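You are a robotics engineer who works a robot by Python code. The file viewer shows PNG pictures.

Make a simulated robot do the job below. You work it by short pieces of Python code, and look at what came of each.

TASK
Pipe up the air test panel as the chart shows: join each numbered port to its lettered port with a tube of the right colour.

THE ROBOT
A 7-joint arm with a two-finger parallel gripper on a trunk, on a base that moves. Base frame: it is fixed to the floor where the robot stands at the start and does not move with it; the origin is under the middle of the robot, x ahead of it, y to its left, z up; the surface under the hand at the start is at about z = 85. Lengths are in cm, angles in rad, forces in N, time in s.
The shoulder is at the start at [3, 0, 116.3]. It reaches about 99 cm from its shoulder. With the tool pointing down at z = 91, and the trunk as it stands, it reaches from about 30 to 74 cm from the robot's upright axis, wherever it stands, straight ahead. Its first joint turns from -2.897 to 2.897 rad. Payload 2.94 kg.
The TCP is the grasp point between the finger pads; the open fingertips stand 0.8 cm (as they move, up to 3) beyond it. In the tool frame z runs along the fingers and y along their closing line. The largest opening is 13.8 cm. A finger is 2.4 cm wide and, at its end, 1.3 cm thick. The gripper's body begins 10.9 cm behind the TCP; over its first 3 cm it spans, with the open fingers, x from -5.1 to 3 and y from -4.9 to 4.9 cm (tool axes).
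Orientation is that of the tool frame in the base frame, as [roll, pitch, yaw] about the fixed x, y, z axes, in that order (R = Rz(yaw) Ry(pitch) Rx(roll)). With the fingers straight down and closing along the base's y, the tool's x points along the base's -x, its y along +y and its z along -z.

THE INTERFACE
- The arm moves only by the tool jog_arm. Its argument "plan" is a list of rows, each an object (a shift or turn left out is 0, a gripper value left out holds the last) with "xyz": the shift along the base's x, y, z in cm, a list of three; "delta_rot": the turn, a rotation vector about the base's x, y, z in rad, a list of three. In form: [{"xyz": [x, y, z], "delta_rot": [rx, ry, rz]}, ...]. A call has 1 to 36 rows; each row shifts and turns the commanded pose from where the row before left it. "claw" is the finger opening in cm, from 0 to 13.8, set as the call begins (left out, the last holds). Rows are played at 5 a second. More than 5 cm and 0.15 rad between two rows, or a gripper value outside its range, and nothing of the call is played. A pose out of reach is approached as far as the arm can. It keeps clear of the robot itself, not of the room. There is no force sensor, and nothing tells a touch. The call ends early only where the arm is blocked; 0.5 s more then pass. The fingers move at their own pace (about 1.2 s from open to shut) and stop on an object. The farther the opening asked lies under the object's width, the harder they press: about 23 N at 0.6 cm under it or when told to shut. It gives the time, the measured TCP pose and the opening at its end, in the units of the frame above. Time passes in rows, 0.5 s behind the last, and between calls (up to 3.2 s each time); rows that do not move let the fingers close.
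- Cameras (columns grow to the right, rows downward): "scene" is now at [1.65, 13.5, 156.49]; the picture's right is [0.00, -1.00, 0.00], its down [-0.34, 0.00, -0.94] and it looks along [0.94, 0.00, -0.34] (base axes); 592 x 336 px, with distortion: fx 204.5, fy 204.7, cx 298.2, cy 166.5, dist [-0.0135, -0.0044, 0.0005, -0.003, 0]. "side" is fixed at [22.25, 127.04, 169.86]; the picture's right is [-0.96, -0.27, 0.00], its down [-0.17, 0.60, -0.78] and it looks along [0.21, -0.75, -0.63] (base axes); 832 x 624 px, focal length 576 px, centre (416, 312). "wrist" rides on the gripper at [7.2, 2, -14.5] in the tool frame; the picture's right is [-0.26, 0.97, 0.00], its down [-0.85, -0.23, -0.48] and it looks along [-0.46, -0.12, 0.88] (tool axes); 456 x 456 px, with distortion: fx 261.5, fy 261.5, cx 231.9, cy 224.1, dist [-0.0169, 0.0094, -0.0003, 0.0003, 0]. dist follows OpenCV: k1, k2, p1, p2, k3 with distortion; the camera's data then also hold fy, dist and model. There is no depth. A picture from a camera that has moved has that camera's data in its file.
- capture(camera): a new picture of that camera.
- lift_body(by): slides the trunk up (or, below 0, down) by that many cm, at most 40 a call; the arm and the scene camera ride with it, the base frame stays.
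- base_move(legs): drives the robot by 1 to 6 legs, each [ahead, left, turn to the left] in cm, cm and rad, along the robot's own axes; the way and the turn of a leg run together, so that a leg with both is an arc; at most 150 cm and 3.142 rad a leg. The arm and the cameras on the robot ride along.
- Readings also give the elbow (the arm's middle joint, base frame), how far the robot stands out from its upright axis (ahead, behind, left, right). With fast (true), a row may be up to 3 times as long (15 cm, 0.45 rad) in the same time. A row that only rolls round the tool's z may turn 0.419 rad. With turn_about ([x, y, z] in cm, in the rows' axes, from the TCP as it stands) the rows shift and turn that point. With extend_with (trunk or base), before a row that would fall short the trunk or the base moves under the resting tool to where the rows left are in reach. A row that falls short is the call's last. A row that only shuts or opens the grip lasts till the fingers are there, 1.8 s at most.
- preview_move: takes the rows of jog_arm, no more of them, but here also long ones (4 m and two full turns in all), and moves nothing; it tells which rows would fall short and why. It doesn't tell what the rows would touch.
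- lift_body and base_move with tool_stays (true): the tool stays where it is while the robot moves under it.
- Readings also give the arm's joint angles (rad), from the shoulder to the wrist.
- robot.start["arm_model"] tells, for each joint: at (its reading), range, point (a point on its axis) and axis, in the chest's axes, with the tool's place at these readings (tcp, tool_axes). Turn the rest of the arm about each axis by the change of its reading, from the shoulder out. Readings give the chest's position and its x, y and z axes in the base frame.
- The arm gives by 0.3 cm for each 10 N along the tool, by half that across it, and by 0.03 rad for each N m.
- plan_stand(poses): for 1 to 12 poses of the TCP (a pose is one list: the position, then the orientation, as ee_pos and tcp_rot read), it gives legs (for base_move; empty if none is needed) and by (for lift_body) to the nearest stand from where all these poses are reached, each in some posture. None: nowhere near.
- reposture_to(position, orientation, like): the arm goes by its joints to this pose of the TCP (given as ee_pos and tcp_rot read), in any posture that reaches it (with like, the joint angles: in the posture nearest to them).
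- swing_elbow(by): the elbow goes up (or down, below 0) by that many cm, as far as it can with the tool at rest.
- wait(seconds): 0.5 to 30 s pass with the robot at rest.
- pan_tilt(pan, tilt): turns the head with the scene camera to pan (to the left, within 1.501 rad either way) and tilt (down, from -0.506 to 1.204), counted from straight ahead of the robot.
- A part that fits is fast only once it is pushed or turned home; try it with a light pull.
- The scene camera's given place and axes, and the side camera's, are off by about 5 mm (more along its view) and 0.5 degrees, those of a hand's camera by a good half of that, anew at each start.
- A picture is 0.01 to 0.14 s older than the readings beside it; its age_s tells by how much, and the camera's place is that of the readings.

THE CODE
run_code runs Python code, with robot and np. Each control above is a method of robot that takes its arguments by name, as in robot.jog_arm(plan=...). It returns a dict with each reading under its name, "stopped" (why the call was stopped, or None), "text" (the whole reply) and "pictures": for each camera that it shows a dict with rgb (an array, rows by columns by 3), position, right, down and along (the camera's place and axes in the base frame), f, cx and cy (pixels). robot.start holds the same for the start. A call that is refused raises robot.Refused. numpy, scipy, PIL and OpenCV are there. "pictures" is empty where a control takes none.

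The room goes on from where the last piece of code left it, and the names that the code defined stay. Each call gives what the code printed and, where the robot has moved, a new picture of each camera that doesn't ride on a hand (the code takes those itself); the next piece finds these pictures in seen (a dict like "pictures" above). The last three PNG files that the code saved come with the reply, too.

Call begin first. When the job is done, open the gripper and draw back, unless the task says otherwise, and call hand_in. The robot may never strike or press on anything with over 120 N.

Request:
begin()

```text
The code runs in /workdir/runs/start0.
time_s: 0.0
ee_pos: [14.53, 32.26, 135.47]
tcp_rot: [-3.141, 0.0, -3.141]
grip_width: 13.8
joint angles: [-1.436, -0.08, -0.192, 1.456, -0.016, 1.766, 1.243]
elbow: [3.75, 0.47, 152.79]
trunk travel left (down, up): [-38.4, 7.0]
robot x, y, heading: [-0.2, -0.26, -0.002]
stands out: [28.3, 28.3, 41.5, 28.3]
chest position: [-0.02, -0.08, 116.42]
chest axes: [[1.0, 0.0, 0.0], [0.0, 1.0, 0.0], [0.0, 0.0, 1.0]]
head pan, tilt: [0.0, 0.351]
at 0 s; pictures: scene, side
```

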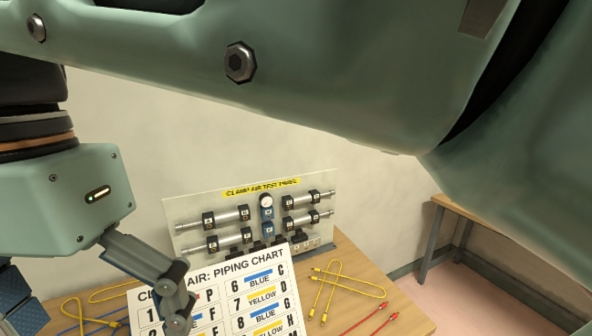

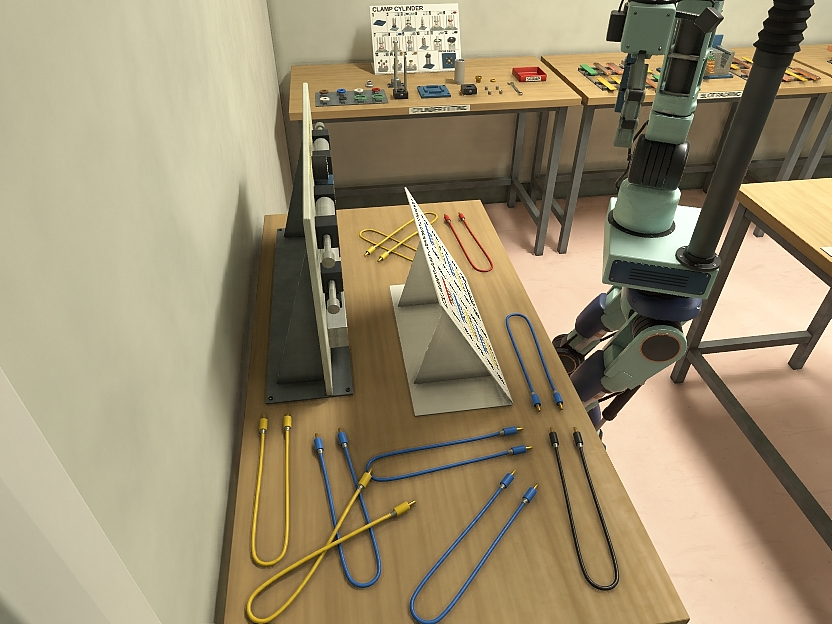

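```python
import pprint
s=robot.start
for k,v in s.items():
    if k!='pictures': print(k, v)
for k,v in s['pictures'].items():
    print(k,{a:b for a,b in v.items() if a!='rgb'}, v['rgb'].shape)
from PIL import Image
r=robot.capture(camera='wrist')
print(r['text'])
p=r['pictures']['wrist']
print({a:b for a,b in p.items() if a!='rgb'})
Image.fromarray(p['rgb']).resize((912,912),Image.LANCZOS).save('w.png')
```

```text
stopped None
text time_s: 0.0
ee_pos: [14.53, 32.26, 135.47]
tcp_rot: [-3.141, 0.0, -3.141]
grip_width: 13.8
joint angles: [-1.436, -0.08, -0.192, 1.456, -0.016, 1.766, 1.243]
elbow: [3.75, 0.47, 152.79]
trunk travel left (down, up): [-38.4, 7.0]
robot x, y, heading: [-0.2, -0.26, -0.002]
stands out: [28.3, 28.3, 41.5, 28.3]
chest position: [-0.02, -0.08, 116.42]
chest axes: [[1.0, 0.0, 0.0], [0.0, 1.0, 0.0], [0.0, 0.0, 1.0]]
head pan, tilt: [0.0, 0.351]
time_s 0.0
ee_pos [14.53, 32.26, 135.47]
tcp_rot [-3.141, 0.0, -3.141]
grip_width 13.8
joint angles [-1.436, -0.08, -0.192, 1.456, -0.016, 1.766, 1.243]
elbow [3.75, 0.47, 152.79]
trunk travel left (down, up) [-38.4, 7.0]
robot x, y, heading [-0.2, -0.26, -0.002]
stands out [28.3, 28.3, 41.5, 28.3]
chest position [-0.02, -0.08, 116.42]
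chest axes [[1.0, 0.0, 0.0], [0.0, 1.0, 0.0], [0.0, 0.0, 1.0]]
head pan, tilt [0.0, 0.351]
arm_model {'at': [-1.43693, -0.08081, -0.19164, 1.45491, -0.01553, 1.76558, 1.24285], 'range': [[-2.86234, 2.86234], [-1.46608, 2.05949], [-2.56563, 2.56563], [0.03491, 2.56563], [-2.86234, 2.86234], [-2.00713, 2.00713], [-3.00197, 3.00197]], 'point': [[3.0, 0.0, -14.0], [3.0, 0.0, 0.0], [2.88, -0.86, 10.76], [3.71, 0.35, 36.15], [7.08, 10.11, 41.68], [14.6, 32.21, 46.29], [14.6, 32.22, 39.29]], 'axis': [[0.0, 0.0, -1.0], [-0.9911, 0.1334, 0.0], [-0.0108, -0.0799, 0.9967], [-0.9476, 0.3191, 0.0154], [0.3159, 0.9288, 0.1939], [-0.9467, 0.322, 0.0001], [0.0001, 0.0004, -1.0]], 'slides': [False, False, False, False, False, False, False], 'tcp': [14.6, 32.23, 19.09], 'tool_axes': [[-1.0, -0.0001, -0.0001], [-0.0001, 1.0, 0.0004], [0.0001, 0.0004, -1.0]]}
scene {'position': array([  1.65,  13.5 , 156.49]), 'right': array([ 0., -1.,  0.]), 'down': array([-0.3429,  0.    , -0.9394]), 'along': array([ 0.9394,  0.    , -0.3429]), 'f': 204.5, 'cx': 298.2, 'cy': 166.5, 'fy': 204.7, 'dist': array([-0.0135, -0.0044,  0.0005, -0.003 ,  0.    ]), 'model': 'radial', 'age_s': 0.044} (336, 592, 3)
wrist {'position': array([  7.43,  34.31, 149.91]), 'right': array([2.615e-01, 9.652e-01, 5.000e-04]), 'down': array([ 0.8489, -0.2302,  0.4758]), 'along': array([ 0.4593, -0.124 , -0.8796]), 'f': 261.5, 'cx': 231.9, 'cy': 224.1, 'fy': 261.5, 'dist': array([-0.0169,  0.0094, -0.0003,  0.0003,  0.    ]), 'model': 'radial', 'age_s': 0.03} (456, 456, 3)
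side {'position': array([ 22.25, 127.04, 169.86]), 'right': array([-0.9628, -0.2701,  0.    ]), 'down': array([-0.1691,  0.6029, -0.7797]), 'along': array([ 0.2106, -0.7507, -0.6262]), 'f': 575.9, 'cx': 416.0, 'cy': 312.0, 'age_s': 0.082} (624, 832, 3)
taken
{'position': array([  7.43,  34.31, 149.91]), 'right': array([2.615e-01, 9.652e-01, 5.000e-04]), 'down': array([ 0.8489, -0.2302,  0.4758]), 'along': array([ 0.4593, -0.124 , -0.8796]), 'f': 261.5, 'cx': 231.9, 'cy': 224.1, 'fy': 261.5, 'dist': array([-0.0169,  0.0094, -0.0003,  0.0003,  0.    ]), 'model': 'radial', 'age_s': 0.03}
at 0 s; pictures: w.png
```

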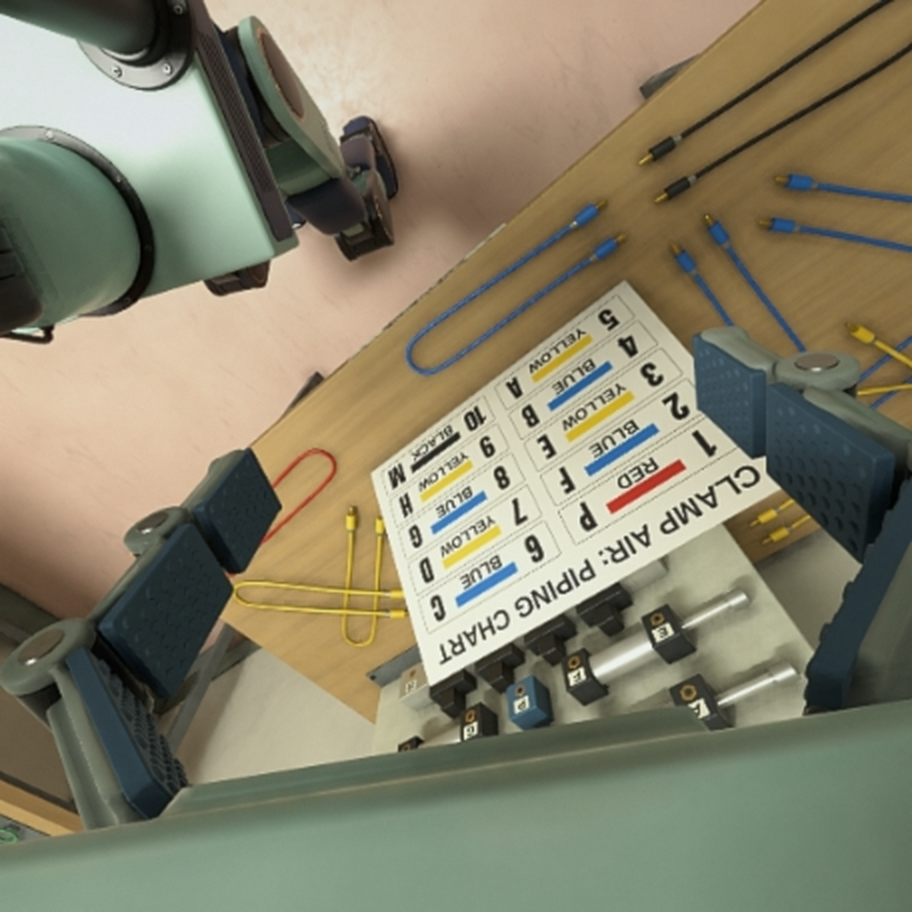

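```python
import cv2, os
from scipy.spatial.transform import Rotation as Rot
def Kd(p):
    K=np.array([[p['f'],0,p['cx']],[0,p.get('fy',p['f']),p['cy']],[0,0,1.]])
    d=np.array(p.get('dist',np.zeros(5)),float)
    return K,d
def camR(p):
    return np.array([p['right'],p['down'],p['along']],float)  # rows
def ray(p,uv):
    K,d=Kd(p)
    n=cv2.undistortPoints(np.array([[uv]],float),K,d)[0,0]
    v=camR(p).T@np.array([n[0],n[1],1.])
    return np.array(p['position'],float), v/np.linalg.norm(v)
def onz(p,uv,z):
    o,v=ray(p,uv); return o+v*(z-o[2])/v[2]
def proj(p,X):
    K,d=Kd(p)
    X=np.atleast_2d(np.array(X,float))
    c=(X-np.array(p['position']))@camR(p).T
    uv,_=cv2.projectPoints(c,np.zeros(3),np.zeros(3),K,d)
    return uv[:,0,:].squeeze()
def tri(obs):
    A=np.zeros((3,3));b=np.zeros(3)
    for p,uv in obs:
        o,v=ray(p,uv); M=np.eye(3)-np.outer(v,v); A+=M;b+=M@o
    X=np.linalg.solve(A,b)
    return X,[np.round(proj(p,X)-np.array(uv),1) for p,uv in obs]
def crop(p,box,s,name,grid=None):
    im=Image.fromarray(p['rgb'] if isinstance(p,dict) else p).crop(box)
    im=im.resize((int(im.width*s),int(im.height*s)),Image.BICUBIC)
    if grid:
        from PIL import ImageDraw
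        d=ImageDraw.Draw(im)
        for u in range((box[0]//grid+1)*grid,box[2],grid):
            x=(u+.5-box[0])*s; d.line([(x,0),(x,8)],fill=(255,0,255)); d.text((x+2,8),str(u),fill=(255,0,255))
        for v in range((box[1]//grid+1)*grid,box[3],grid):
            y=(v+.5-box[1])*s; d.line([(0,y),(8,y)],fill=(255,0,255)); d.text((10,y-4),str(v),fill=(255,0,255))
    im.save(name); return im
side0=s['pictures']['side']; scene0=s['pictures']['scene']; wr0=p
crop(side0,(220,60,700,430),2.5,'a.png',20)
crop(side0,(220,380,700,624),2.5,'b.png',20)
crop(scene0,(120,150,440,336),4,'c.png',20)
for uv in [(265,215),(482,200),(689,622),(226,622)]:
    print(uv,onz(side0,uv,85))
```

```text
(265, 215) [106.53603206  -6.95780884  85.        ]
(482, 200) [ 46.05871916 -33.69887488  85.        ]
(689, 622) [-5.07897794 82.07426304 85.        ]
(226, 622) [57.72419451 99.69280986 85.        ]
at 0 s; pictures: a.png, b.png, c.png
```

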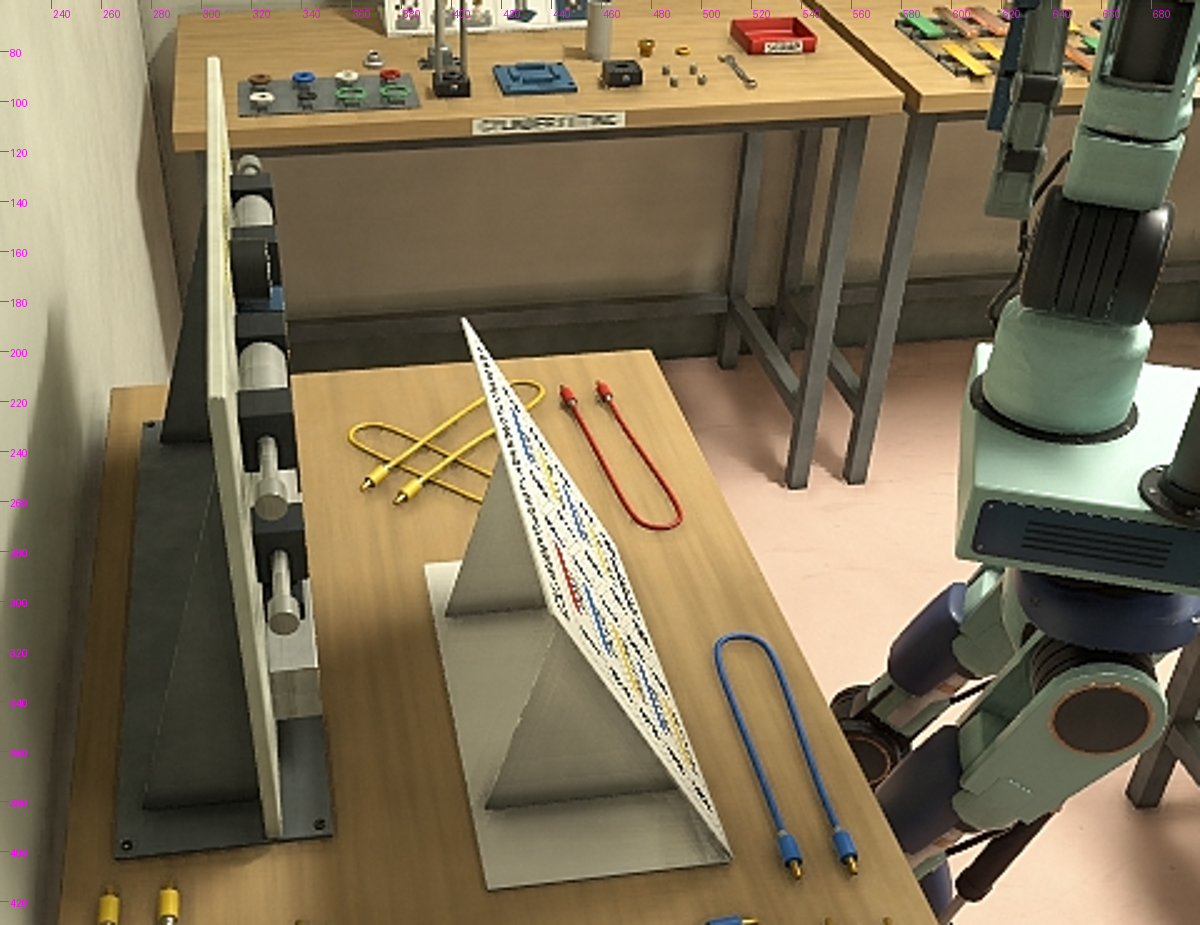

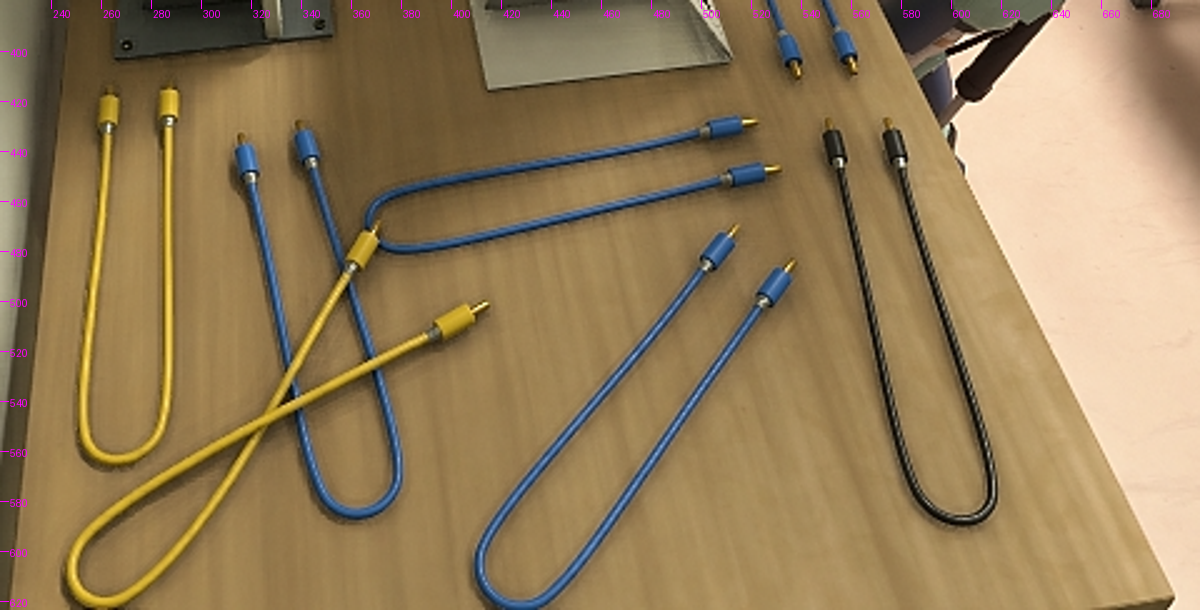

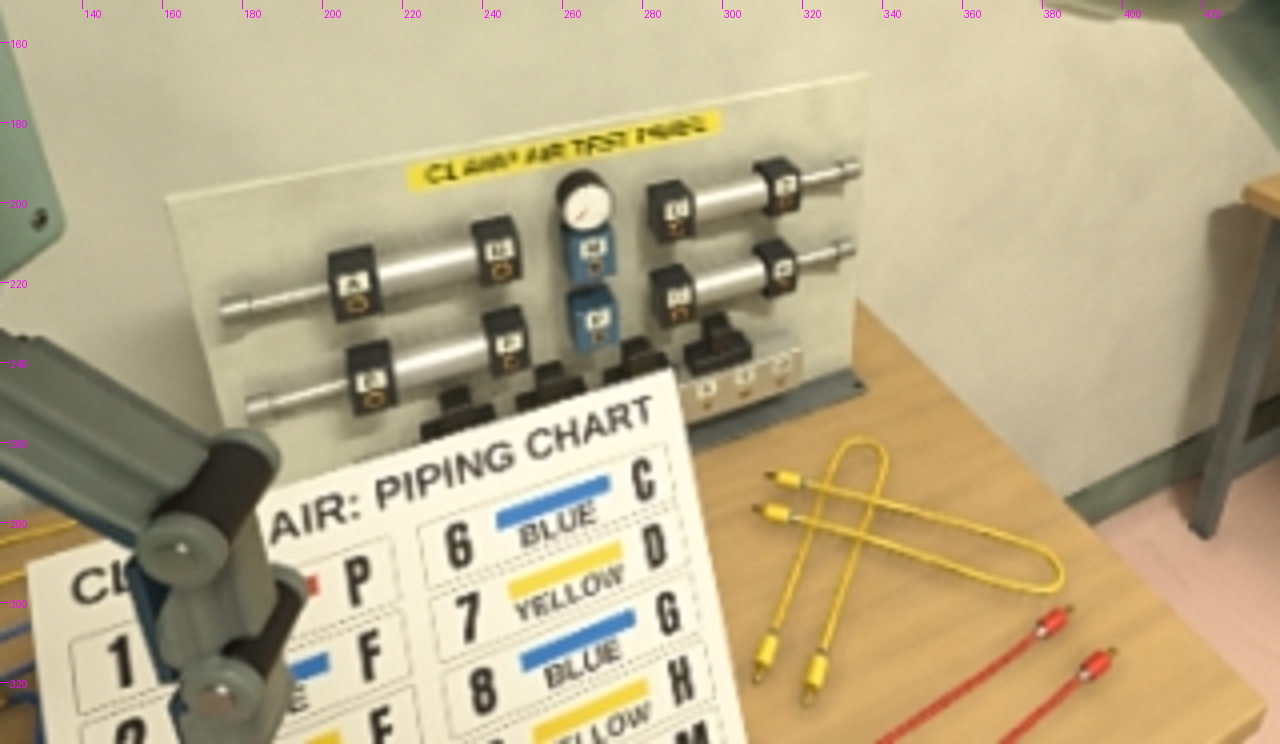

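```python
a=onz(side0,(482,200),85);b=onz(side0,(689,622),85)
d=b-a; TH=np.arctan2(-d[0],d[1]); print(TH)
def T(X,th=None):
    th=TH if th is None else th
    X=np.array(X,float); c,s_=np.cos(th),np.sin(th)
    return np.stack([X[...,0]*c+X[...,1]*s_, -X[...,0]*s_+X[...,1]*c, X[...,2]],-1)
np.set_printoptions(precision=2,suppress=True,linewidth=160)
pts={'tFR':(482,200),'tFL':(689,622),'tBR':(265,215),'chartFL':(512,403),'chartBL':(415,415),'chartBR':(390,286),'panelbaseFL':(353,394),'panelbaseBL':(266,403),'panelbaseBR':(277,229),'panelL':(331,395),
'y1a':(263,423),'y1b':(287,421),'b1a':(318,443),'b1b':(342,437),'y2a':(365,479),'y2b':(402,508),'b2a':(510,431),'b2b':(518,450),'b3a':(508,479),'b3b':(531,493),'ka':(553,437),'kb':(577,437),'b4a':(536,400),'b4b':(557,398),'ra':(447,218),'rb':(462,216),'y3a':(371,250),'y3b':(383,256)}
for k,uv in pts.items(): print(k,T(onz(side0,uv,85.5)))
print('chart top R',[T(tri([(side0,(405.5,187.5)),(scene0,(287.5,242))])[0]),tri([(side0,(405.5,187.5)),(scene0,(287.5,242))])[1]])
print('chart top L',[T(tri([(side0,(441,305)),(scene0,(127,290))])[0]),tri([(side0,(441,305)),(scene0,(127,290))])[1]])
print('panel top R',[T(tri([(side0,(307,84)),(scene0,(336,168))])[0]),tri([(side0,(307,84)),(scene0,(336,168))])[1]])
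print('panel top L',[T(tri([(side0,(310,219)),(scene0,(161.5,199))])[0]),tri([(side0,(310,219)),(scene0,(161.5,199))])[1]])
print('other table', T(onz(side0,(738,186),85)),T(onz(side0,(831,278),85)),T(onz(side0,(831,180),85)))
```

```text
0.4159353186193864
tFR [ 28.77 -48.51  85.5 ]
tFL [28.77 77.31 85.5 ]
tBR [ 94.51 -48.49  85.5 ]
chartFL [42.23 34.03 85.5 ]
chartBL [61.43 34.37 85.5 ]
chartBR [61.69 -7.86 85.5 ]
panelbaseFL [72.86 27.22 85.5 ]
panelbaseBL [89.83 27.2  85.5 ]
panelbaseBR [ 90.63 -39.78  85.5 ]
panelL [77.19 26.87 85.5 ]
y1a [90.09 32.25 85.5 ]
y1b [85.62 32.4  85.5 ]
b1a [79.87 38.46 85.5 ]
b1b [75.48 37.7  85.5 ]
y2a [71.96 47.37 85.5 ]
y2b [66.35 53.83 85.5 ]
b2a [44.48 40.73 85.5 ]
b2b [44.22 45.16 85.5 ]
b3a [47.63 50.86 85.5 ]
b3b [44.53 54.1  85.5 ]
ka [37.02 43.22 85.5 ]
kb [32.64 43.84 85.5 ]
b4a [37.35 33.93 85.5 ]
b4b [33.09 34.01 85.5 ]
ra [ 41.51 -39.09  85.5 ]
rb [ 36.91 -39.62  85.5 ]
y3a [ 65.01 -24.96  85.5 ]
y3b [ 62.09 -21.56  85.5 ]
chart top R [array([ 57.3 ,  -6.95, 111.78]), [array([1.5, 2.3]), array([ 0.4, -1.9])]]
chart top L [array([ 56.82,  34.92, 111.74]), [array([2.3, 2. ]), array([ 1.4, -2.2])]]
panel top R [array([ 77.36, -37.68, 125.41]), [array([0.5, 1.7]), array([ 0.1, -0.9])]]
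panel top L [array([ 76.55,  27.86, 125.2 ]), [array([1.6, 2.5]), array([ 0.5, -1.4])]]
other table [-55.64 -47.01  85.  ] [-49.6    3.94  85.  ] [-88.44 -46.68  85.  ]
at 0 s; pictures: none, as the robot has not moved
```

```python
AM=robot.start['arm_model']
cT,sT=np.cos(TH),np.sin(TH)
RT=np.array([[cT,-sT,0],[sT,cT,0],[0,0,1.]])  # table->base
def B(X): return np.array(X,float)@RT.T
last=dict(robot.start)
def upd(r):
    global last
    if 'ee_pos' in r: last=r
    return r
def Rtool(r=None):
    r=r or last
    return Rot.from_euler('xyz',r['tcp_rot']).as_matrix()
def fk(q):
    Rm=np.eye(3);t=np.zeros(3);pts=[]
    for i in range(7):
        p0=np.array(AM['point'][i]);a=np.array(AM['axis'][i]);a=a/np.linalg.norm(a)
        pts.append(Rm@p0+t)
        Ri=Rot.from_rotvec(a*(q[i]-AM['at'][i])).as_matrix()
        t=Rm@(p0-Ri@p0)+t; Rm=Rm@Ri
    return Rm@np.array(AM['tcp'])+t, Rm@np.array(AM['tool_axes']).T, pts
print(fk(np.zeros(7)))
r=upd(robot.base_move(legs=[[0,0,TH+0.002]]))
print(r['text'])
r=upd(robot.pan_tilt(pan=0,tilt=0.65))
```

```text
(array([ 3.  , -0.  , 98.19]), array([[ 1.,  0.,  0.],
       [-0.,  1., -0.],
       [-0.,  0.,  1.]]), [array([  3.,   0., -14.]), array([3., 0., 0.]), array([ 3.  ,  0.  , 10.79]), array([ 6.42, -0.01, 36.  ]), array([ 3. , -0. , 47.2]), array([ 3.01, -0.  , 70.99]), array([ 3.  , -0.  , 77.99])])
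time_s: 1.5
ee_pos: [0.08, 35.42, 135.43]
tcp_rot: [-3.14, 0.002, -2.721]
grip_width: 13.8
joint angles: [-1.438, -0.08, -0.19, 1.454, -0.017, 1.766, 1.244]
elbow: [3.29, 1.61, 152.44]
trunk travel left (down, up): [-38.4, 7.0]
robot x, y, heading: [-0.12, 0.03, 0.42]
stands out: [28.3, 28.3, 41.6, 28.3]
chest position: [-0.05, -0.08, 116.42]
chest axes: [[0.9128, 0.4085, 0.0004], [-0.4085, 0.9128, -0.0001], [-0.0004, -0.0001, 1.0]]
head pan, tilt: [0.0, 0.349]
at 3 s; pictures: scene, side
```

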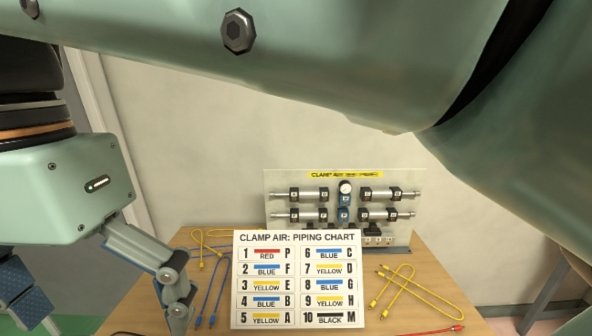

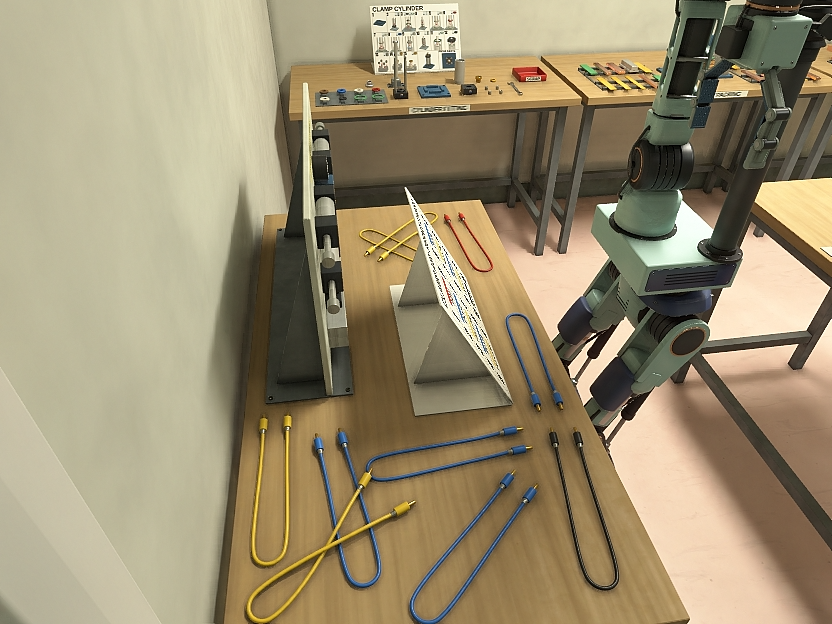

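```python
crop(seen['scene'],(220,160,430,336),5,'a.png')
R0=np.array([[-1,0,0],[0,1,0],[0,0,-1.]])
def Rx(a): return Rot.from_rotvec([a,0,0]).as_matrix()
def Ry(a): return Rot.from_rotvec([0,a,0]).as_matrix()
def Rz(a): return Rot.from_rotvec([0,0,a]).as_matrix()
D=np.pi/180
def ori(yaw=0,tilt=0,roll=0):
    # table-frame orientation; degrees. roll 0: camera on near/low side; roll 180: camera on far/upper side
    return Rz(yaw*D)@Ry(-tilt*D)@R0@Rz(roll*D)
def pos(): return T(last['ee_pos'])
def rot(): return RT.T@Rtool()
def rows_to(P,R,P0,R0_,step=4.5,astep=0.14):
    dp=B(np.array(P,float)-P0); rv=RT@Rot.from_matrix(R@R0_.T).as_rotvec()
    n=max(1,int(np.ceil(max(np.linalg.norm(dp)/step,np.linalg.norm(rv)/astep))))
    return [{'xyz':(dp/n).tolist(),'delta_rot':(rv/n).tolist()} for _ in range(n)]
def mkrows(wps,step=4.5,astep=0.14):
    P0,Rr=pos(),rot();rows=[]
    for P,R in wps:
        P=P0 if P is None else np.array(P,float); R=Rr if R is None else R
        rows+=rows_to(P,R,P0,Rr,step,astep);P0,Rr=P,R
    return rows,P0,Rr
def st():
    print('t',last['time_s'],'pos',pos(),'z',rot()[:,2],'x',rot()[:,0],'grip',last['grip_width'],'q',np.array(last['joint angles']),'elbow',T(last['elbow']))
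def path(wps,step=4.5,astep=0.14,claw=None,quiet=False,**kw):
    rows,P,R=mkrows(wps,step,astep)
    for i in range(0,len(rows),36):
        a=dict(plan=rows[i:i+36],**kw)
        if claw is not None: a['claw']=claw
        r=upd(robot.jog_arm(**a))
        if r['stopped']:
            print('STOPPED',r['stopped']);break
    e=np.linalg.norm(pos()-P);ea=Rot.from_matrix(R@rot().T).magnitude()
    if not quiet or e>0.4 or ea>0.03: print('err %.2f %.3f'%(e,ea),end=' ');st()
    return r
def go(P=None,R=None,**kw): return path([(P,R)],**kw)
def prev(wps):
    rows,P,R=mkrows(wps,step=15,astep=0.45)
    r=robot.preview_move(plan=rows); print(r['text']); return r
shots=[]
def cap(cam='wrist'):
    r=upd(robot.capture(camera=cam)); p=dict(r['pictures'][cam])
    p['tcp']=np.array(last['ee_pos']);p['Rt']=Rtool();p['grip']=last['grip_width'];p['cam']=cam;p['id']=len(shots)
    shots.append(p);return p
def show(p,name='w.png',s=2,grid=40):
    h,w=p['rgb'].shape[:2]; crop(p,(0,0,w,h),s,name,grid)
prev([((30,25,137),ori()),((45,-5,135),ori(0,20))])
```

```text
every row is in reach
at 3 s; pictures: scene, side, a.png
```

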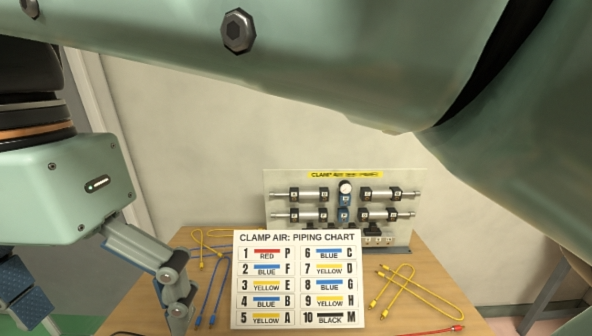

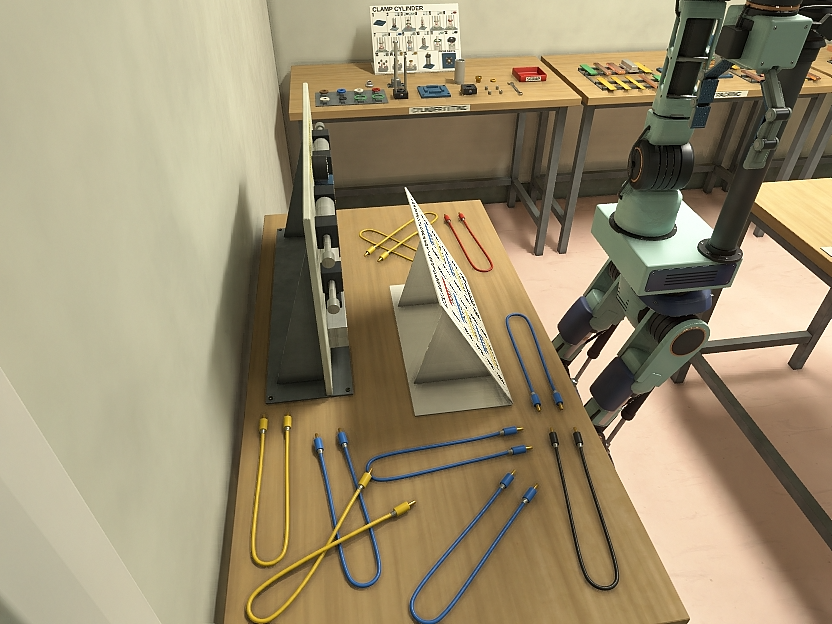

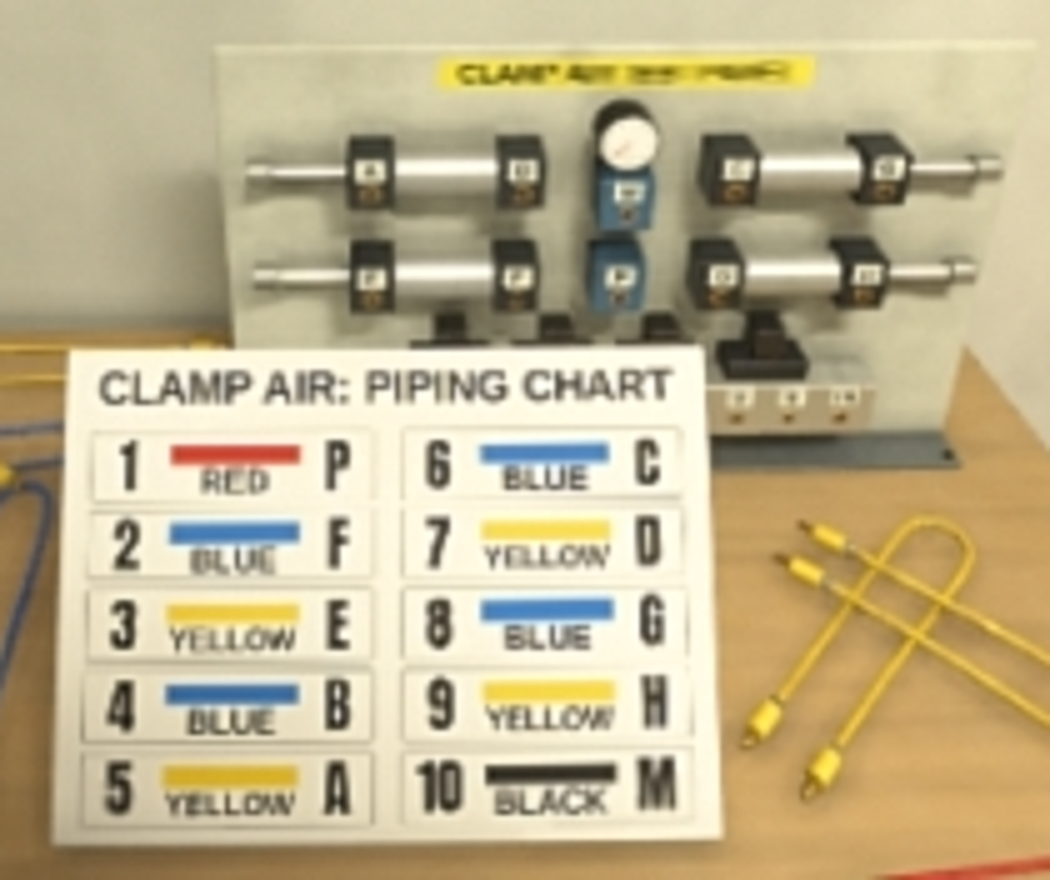

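```python
path([((32,25,136),ori()),((52,-5,130),ori(0,20))])
p=cap();show(p)
```

```text
err 0.47 0.005 t 5.8 pos [ 51.7   -5.36 129.9 ] z [ 0.34  0.   -0.94] x [-0.94  0.   -0.34] grip 13.8 q [-0.67  0.06 -0.86  1.53  0.12  1.23 -0.2 ] elbow [  7.84   1.04 152.12]
at 6 s; pictures: scene, side, w.png
```

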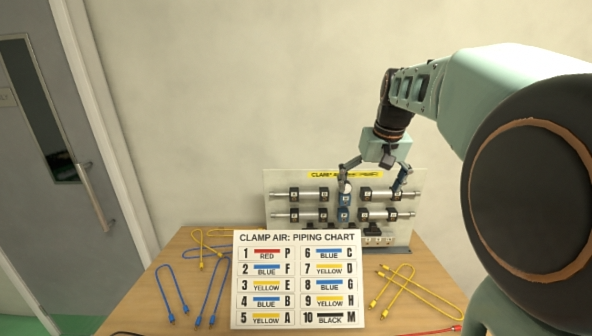

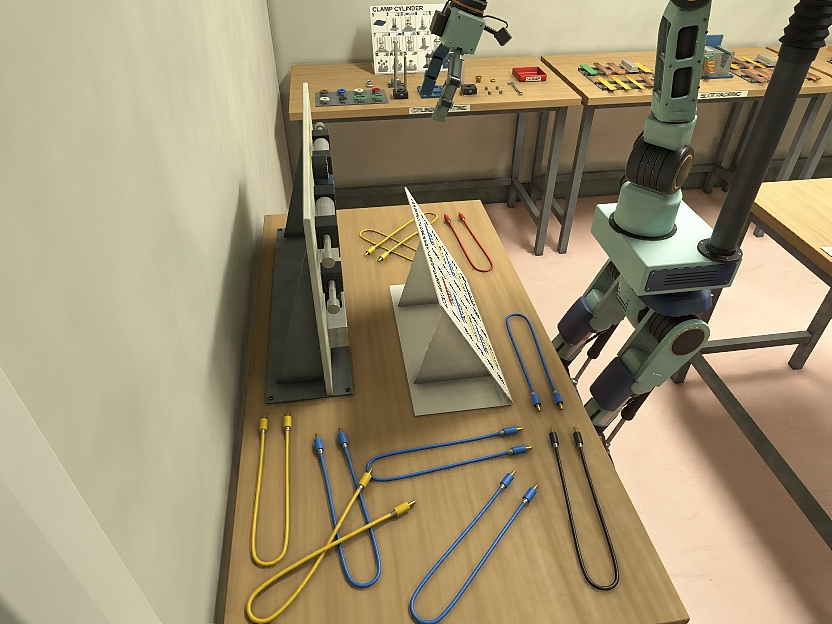

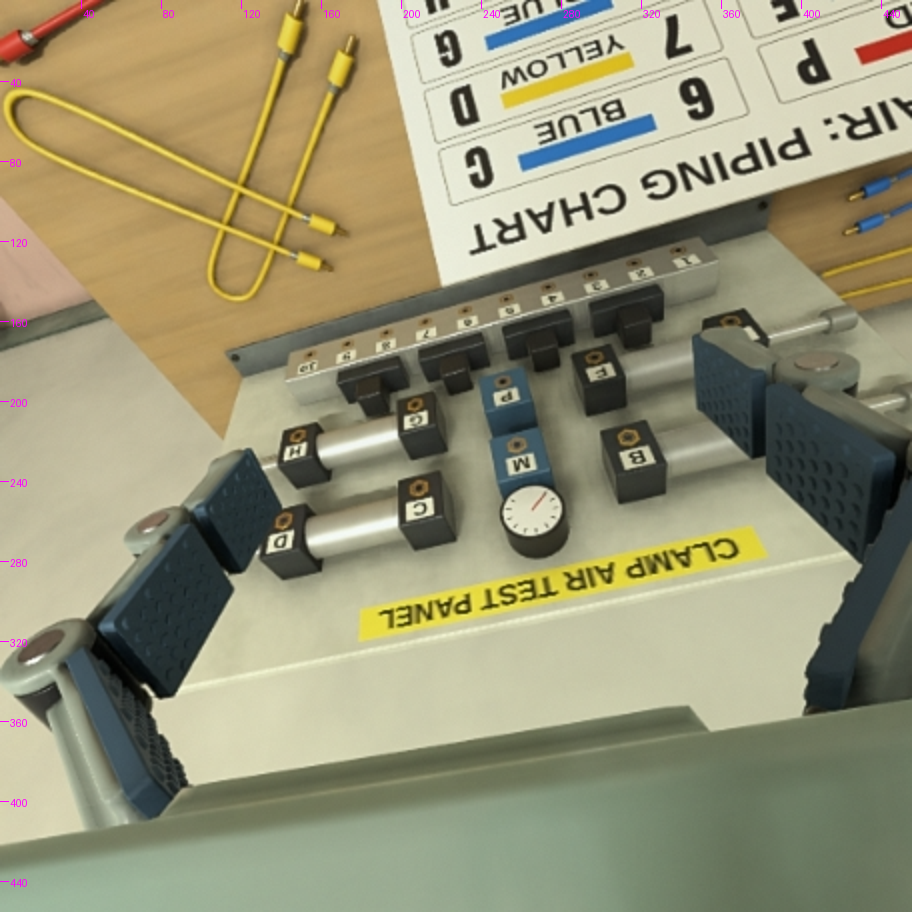

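```python
r=upd(robot.wait(seconds=1)); st(); print(last['chest position'])
cal=[p]
for P,R in [((62,-5,122),ori(0,30)),((63,-18,120),ori(0,35)),((63,8,122),ori(0,30))]:
    go(P,R); upd(robot.wait(seconds=0.5)); st(); cal.append(cap()); show(cal[-1],'w%d.png'%len(cal))
```

```text
t 6.8 pos [ 51.68  -5.26 129.96] z [ 0.34 -0.   -0.94] x [-0.94 -0.   -0.34] grip 13.8 q [-0.68  0.06 -0.85  1.54  0.11  1.22 -0.19] elbow [  7.81   0.58 152.26]
[-0.02, -0.08, 116.42]
err 0.05 0.008 t 7.8 pos [ 62.    -4.97 122.04] z [ 0.49  0.   -0.87] x [-0.87  0.   -0.49] grip 13.8 q [-0.53  0.28 -0.79  1.59  0.39  0.86 -0.37] elbow [ 14.95   4.31 150.44]
t 8.3 pos [ 61.97  -4.97 122.  ] z [ 0.5  -0.   -0.87] x [-0.87  0.01 -0.5 ] grip 13.8 q [-0.53  0.28 -0.79  1.6   0.39  0.85 -0.37] elbow [ 15.05   4.03 150.01]
err 0.37 0.012 t 9.3 pos [ 63.26 -17.9  119.76] z [ 0.57  0.01 -0.82] x [-0.82 -0.   -0.57] grip 13.8 q [-0.16  0.37 -0.72  1.59  0.72  0.82 -0.84] elbow [ 18.69   0.53 149.2 ]
t 9.8 pos [ 63.25 -17.9  119.78] z [ 0.57  0.01 -0.82] x [-0.82 -0.   -0.57] grip 13.8 q [-0.17  0.37 -0.73  1.59  0.72  0.81 -0.84] elbow [ 18.69   0.73 148.68]
err 0.44 0.007 t 11.4 pos [ 63.1   8.3 122.3] z [ 0.5  -0.   -0.86] x [-0.86 -0.   -0.5 ] grip 13.8 q [-0.81  0.33 -0.82  1.55  0.26  0.84 -0.04] elbow [ 14.48   8.45 149.55]
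t 11.9 pos [ 63.09   8.27 122.29] z [ 0.5   0.   -0.86] x [-0.86 -0.   -0.5 ] grip 13.8 q [-0.81  0.33 -0.82  1.55  0.27  0.83 -0.04] elbow [ 14.36   8.26 149.52]
at 12 s; pictures: scene, side, w2.png, w3.png, w4.png
```

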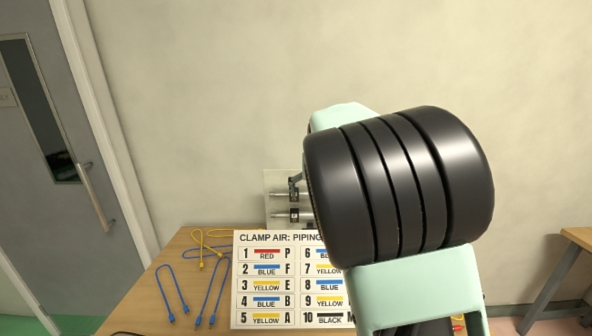

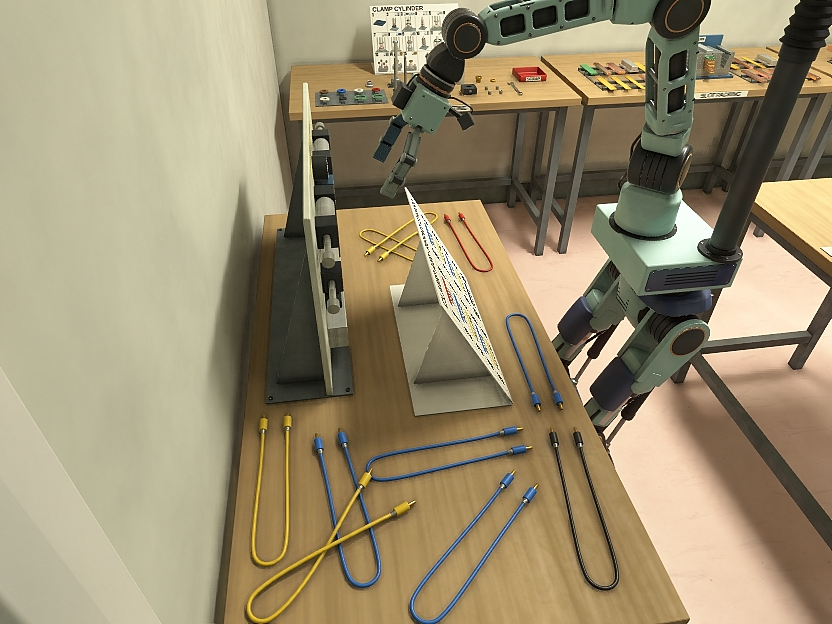

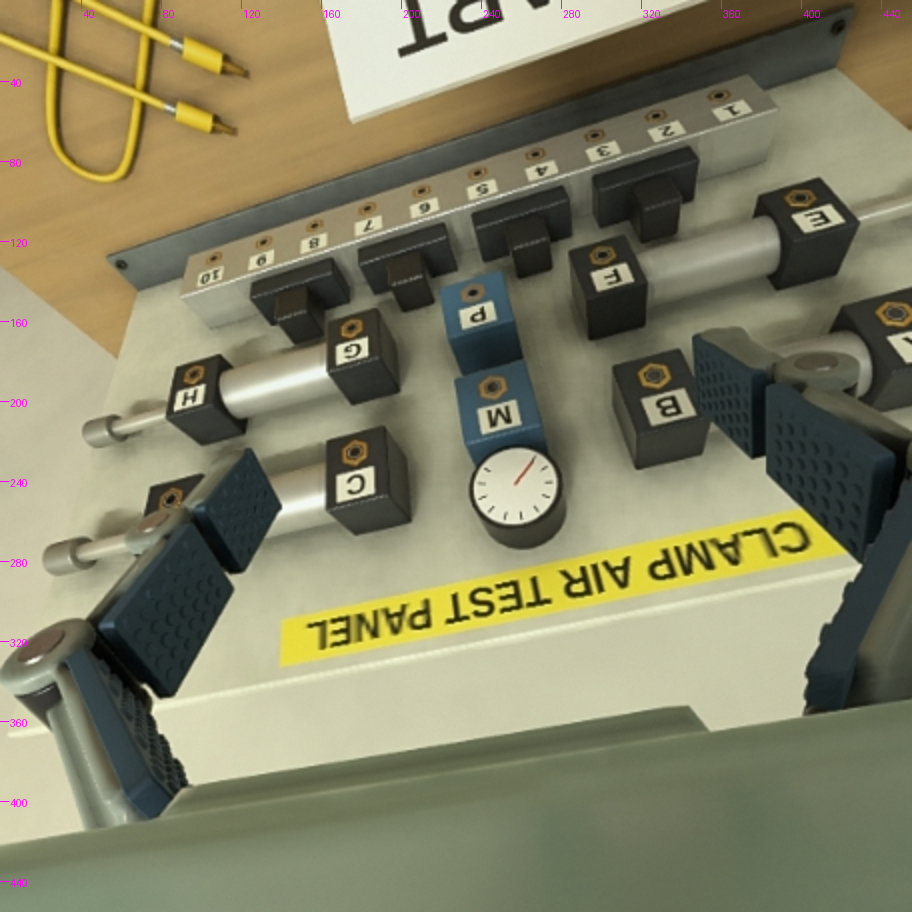

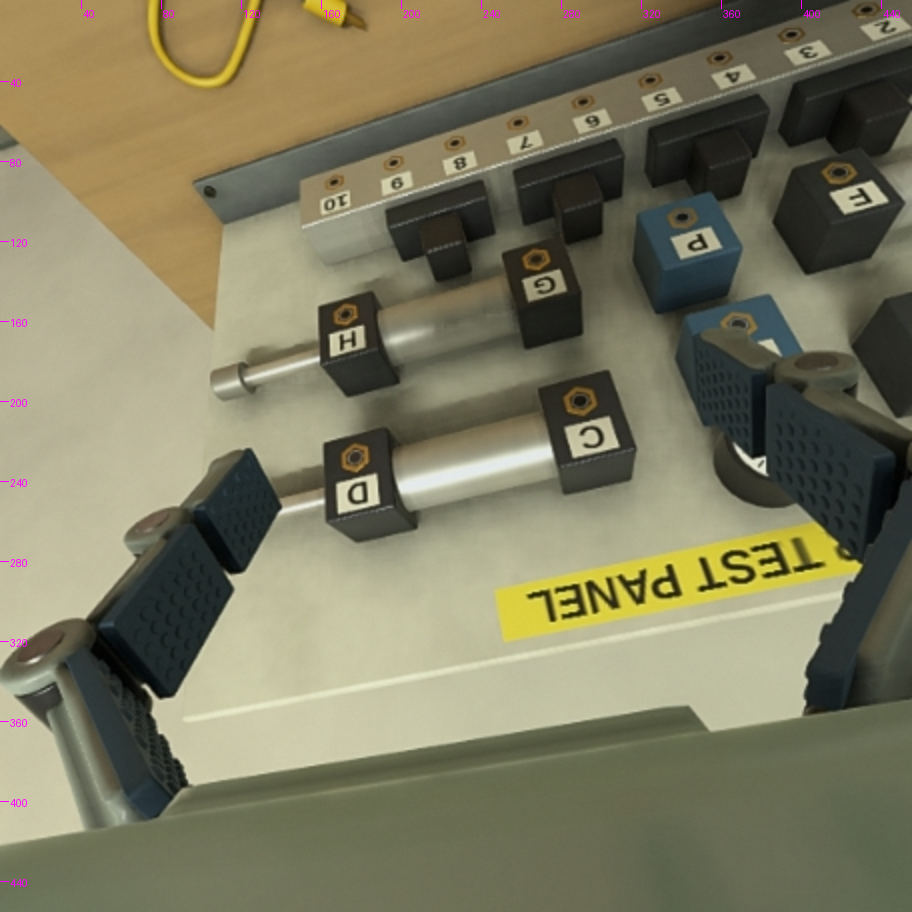

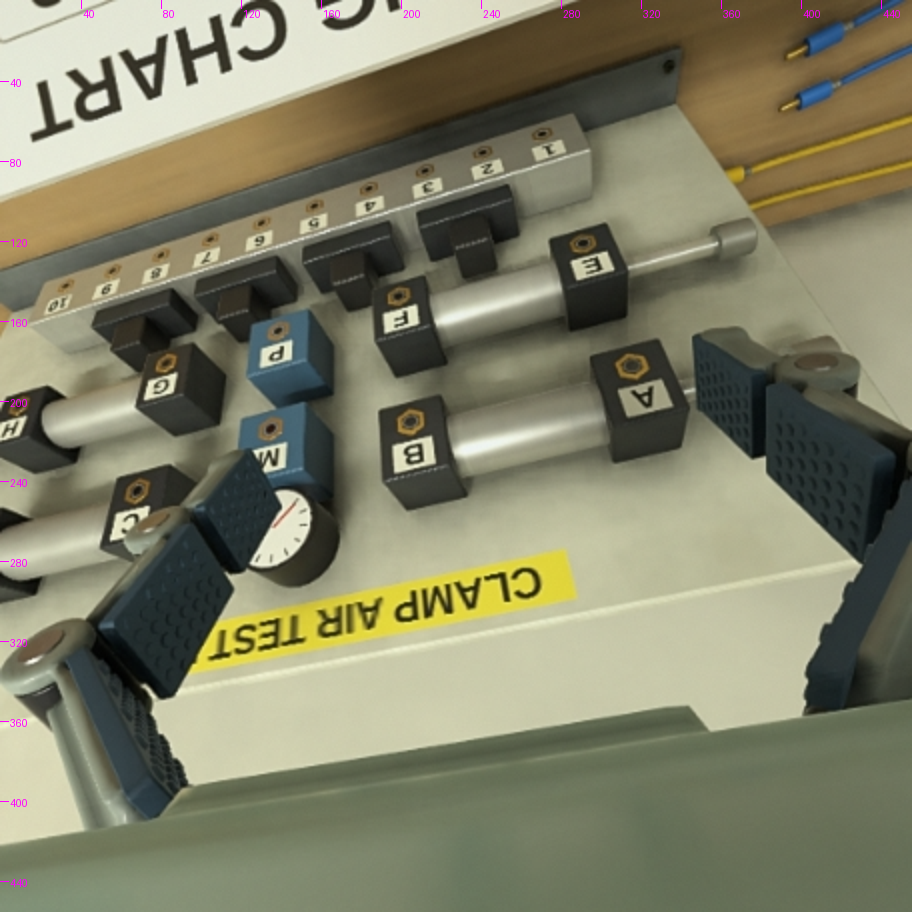

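```python
h=lambda x,y:((x+.5)/2-.5,(y+.5)/2-.5)
O={0:{'1':(678,250),'2':(634,263),'3':(591,275),'4':(548,287),'5':(507,299),'6':(466,310),'7':(426,322),'8':(386,333),'9':(348,344),'10':(310,355),'F':(594,358),'P':(503,382),'G':(415,405),'H':(297,436),'B':(628,437),'M':(516,445),'C':(419,488),'D':(283,521)},
1:{'1':(719,96),'2':(656,116),'3':(595,136),'4':(535,155),'5':(477,173),'6':(421,191),'7':(367,209),'8':(314,226),'9':(263,242),'10':(214,258),'E':(801,198),'F':(601,255),'P':(472,292),'G':(352,327),'H':(193,374),'B':(654,375),'M':(492,387),'C':(354,452),'D':(170,498),'A':(895,314)},
2:{'3':(791,35),'4':(719,58),'5':(650,81),'6':(583,102),'7':(518,123),'8':(454,143),'9':(393,163),'10':(334,182),'F':(838,173),'P':(682,217),'G':(536,259),'H':(345,314),'M':(739,324),'C':(580,401),'D':(355,458)},
3:{'1':(542,134),'2':(483,152),'3':(425,171),'4':(368,189),'5':(314,206),'6':(261,223),'7':(210,239),'8':(161,255),'9':(113,270),'10':(66,286),'E':(583,243),'F':(398,296),'P':(278,331),'G':(166,363),'A':(631,365),'B':(409,421),'M':(270,429),'C':(137,491)}}
names=[str(i) for i in range(1,11)]+list('ABCDEFGHMP')
port={}
for n in names:
    X,e=tri([(cal[i],h(*O[i][n])) for i in O if n in O[i]])
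    port[n]=T(X); print(n,port[n],np.abs(e).max())
```

```text
1 [71.91 16.26 91.68] 0.7
2 [71.97 11.71 91.66] 0.7
3 [72.13  7.14 91.43] 1.0
4 [72.08  2.47 91.55] 1.1
5 [72.11 -2.09 91.59] 1.0
6 [72.08 -6.67 91.66] 0.9
7 [ 72.13 -11.24  91.69] 0.9
8 [ 72.24 -15.88  91.55] 1.1
9 [ 72.26 -20.44  91.56] 0.9
10 [ 72.25 -24.97  91.68] 1.1
A [ 72.    16.05 114.35] 0.0
B [ 71.93   4.08 114.55] 1.0
C [ 72.21 -12.87 114.43] 1.6
D [ 72.49 -24.96 114.29] 1.4
E [ 71.95  16.07 104.42] 0.1
F [ 72.13   4.07 104.37] 1.2
G [ 72.2  -12.85 104.45] 1.3
H [ 72.21 -24.82 104.54] 1.5
M [ 72.12  -4.4  112.42] 2.0
P [ 72.15  -4.4  104.43] 1.5
at 12 s; pictures: none, as the robot has not moved
```

```python
path([((52,10,130),ori(0,10)),((48,48,122),ori(0,0))])
upd(robot.wait(seconds=0.5));st()
g={}
ims=[];ws=[]
for c in [13.8,4,1.7,0]:
    upd(robot.jog_arm(plan=[{}]*3,claw=c)); 
    g[c]=(cap('side'),cap('wrist'))
    uv=proj(g[c][0],last['ee_pos']); print(c,last['grip_width'],uv,pos())
    box=(int(uv[0]-90),int(uv[1]-190),int(uv[0]+110),int(uv[1]+50))
    ims.append(np.array(crop(g[c][0],box,3,'t.png',20)))
    ws.append(g[c][1]['rgb'])
Image.fromarray(np.vstack([np.hstack(ims[:2]),np.hstack(ims[2:])])).save('a.png')
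Image.fromarray(np.vstack([np.hstack(ws[:2]),np.hstack(ws[2:])])).resize((1368,1368),Image.BICUBIC).save('b.png')
os.remove('t.png')
```

```text
err 4.10 0.018 t 15.3 pos [ 48.57  43.96 122.43] z [ 0.01 -0.   -1.  ] x [-1.    0.01 -0.01] grip 13.8 q [-0.81  1.04 -0.62  0.12  0.57  2.    0.74] elbow [ 26.72  22.24 132.11]
t 15.8 pos [ 48.48  44.07 122.51] z [ 0.01 -0.   -1.  ] x [-1.    0.01 -0.01] grip 13.8 q [-0.81  1.03 -0.62  0.12  0.57  2.    0.74] elbow [ 26.62  22.13 132.15]
13.8 13.8 [515.63 281.46] [ 48.48  44.07 122.52]
4 4.0 [515.62 281.52] [ 48.48  44.07 122.51]
1.7 1.73 [515.62 281.52] [ 48.48  44.07 122.51]
0 0.01 [515.62 281.52] [ 48.48  44.07 122.51]
at 20 s; pictures: scene, side, a.png, b.png
```

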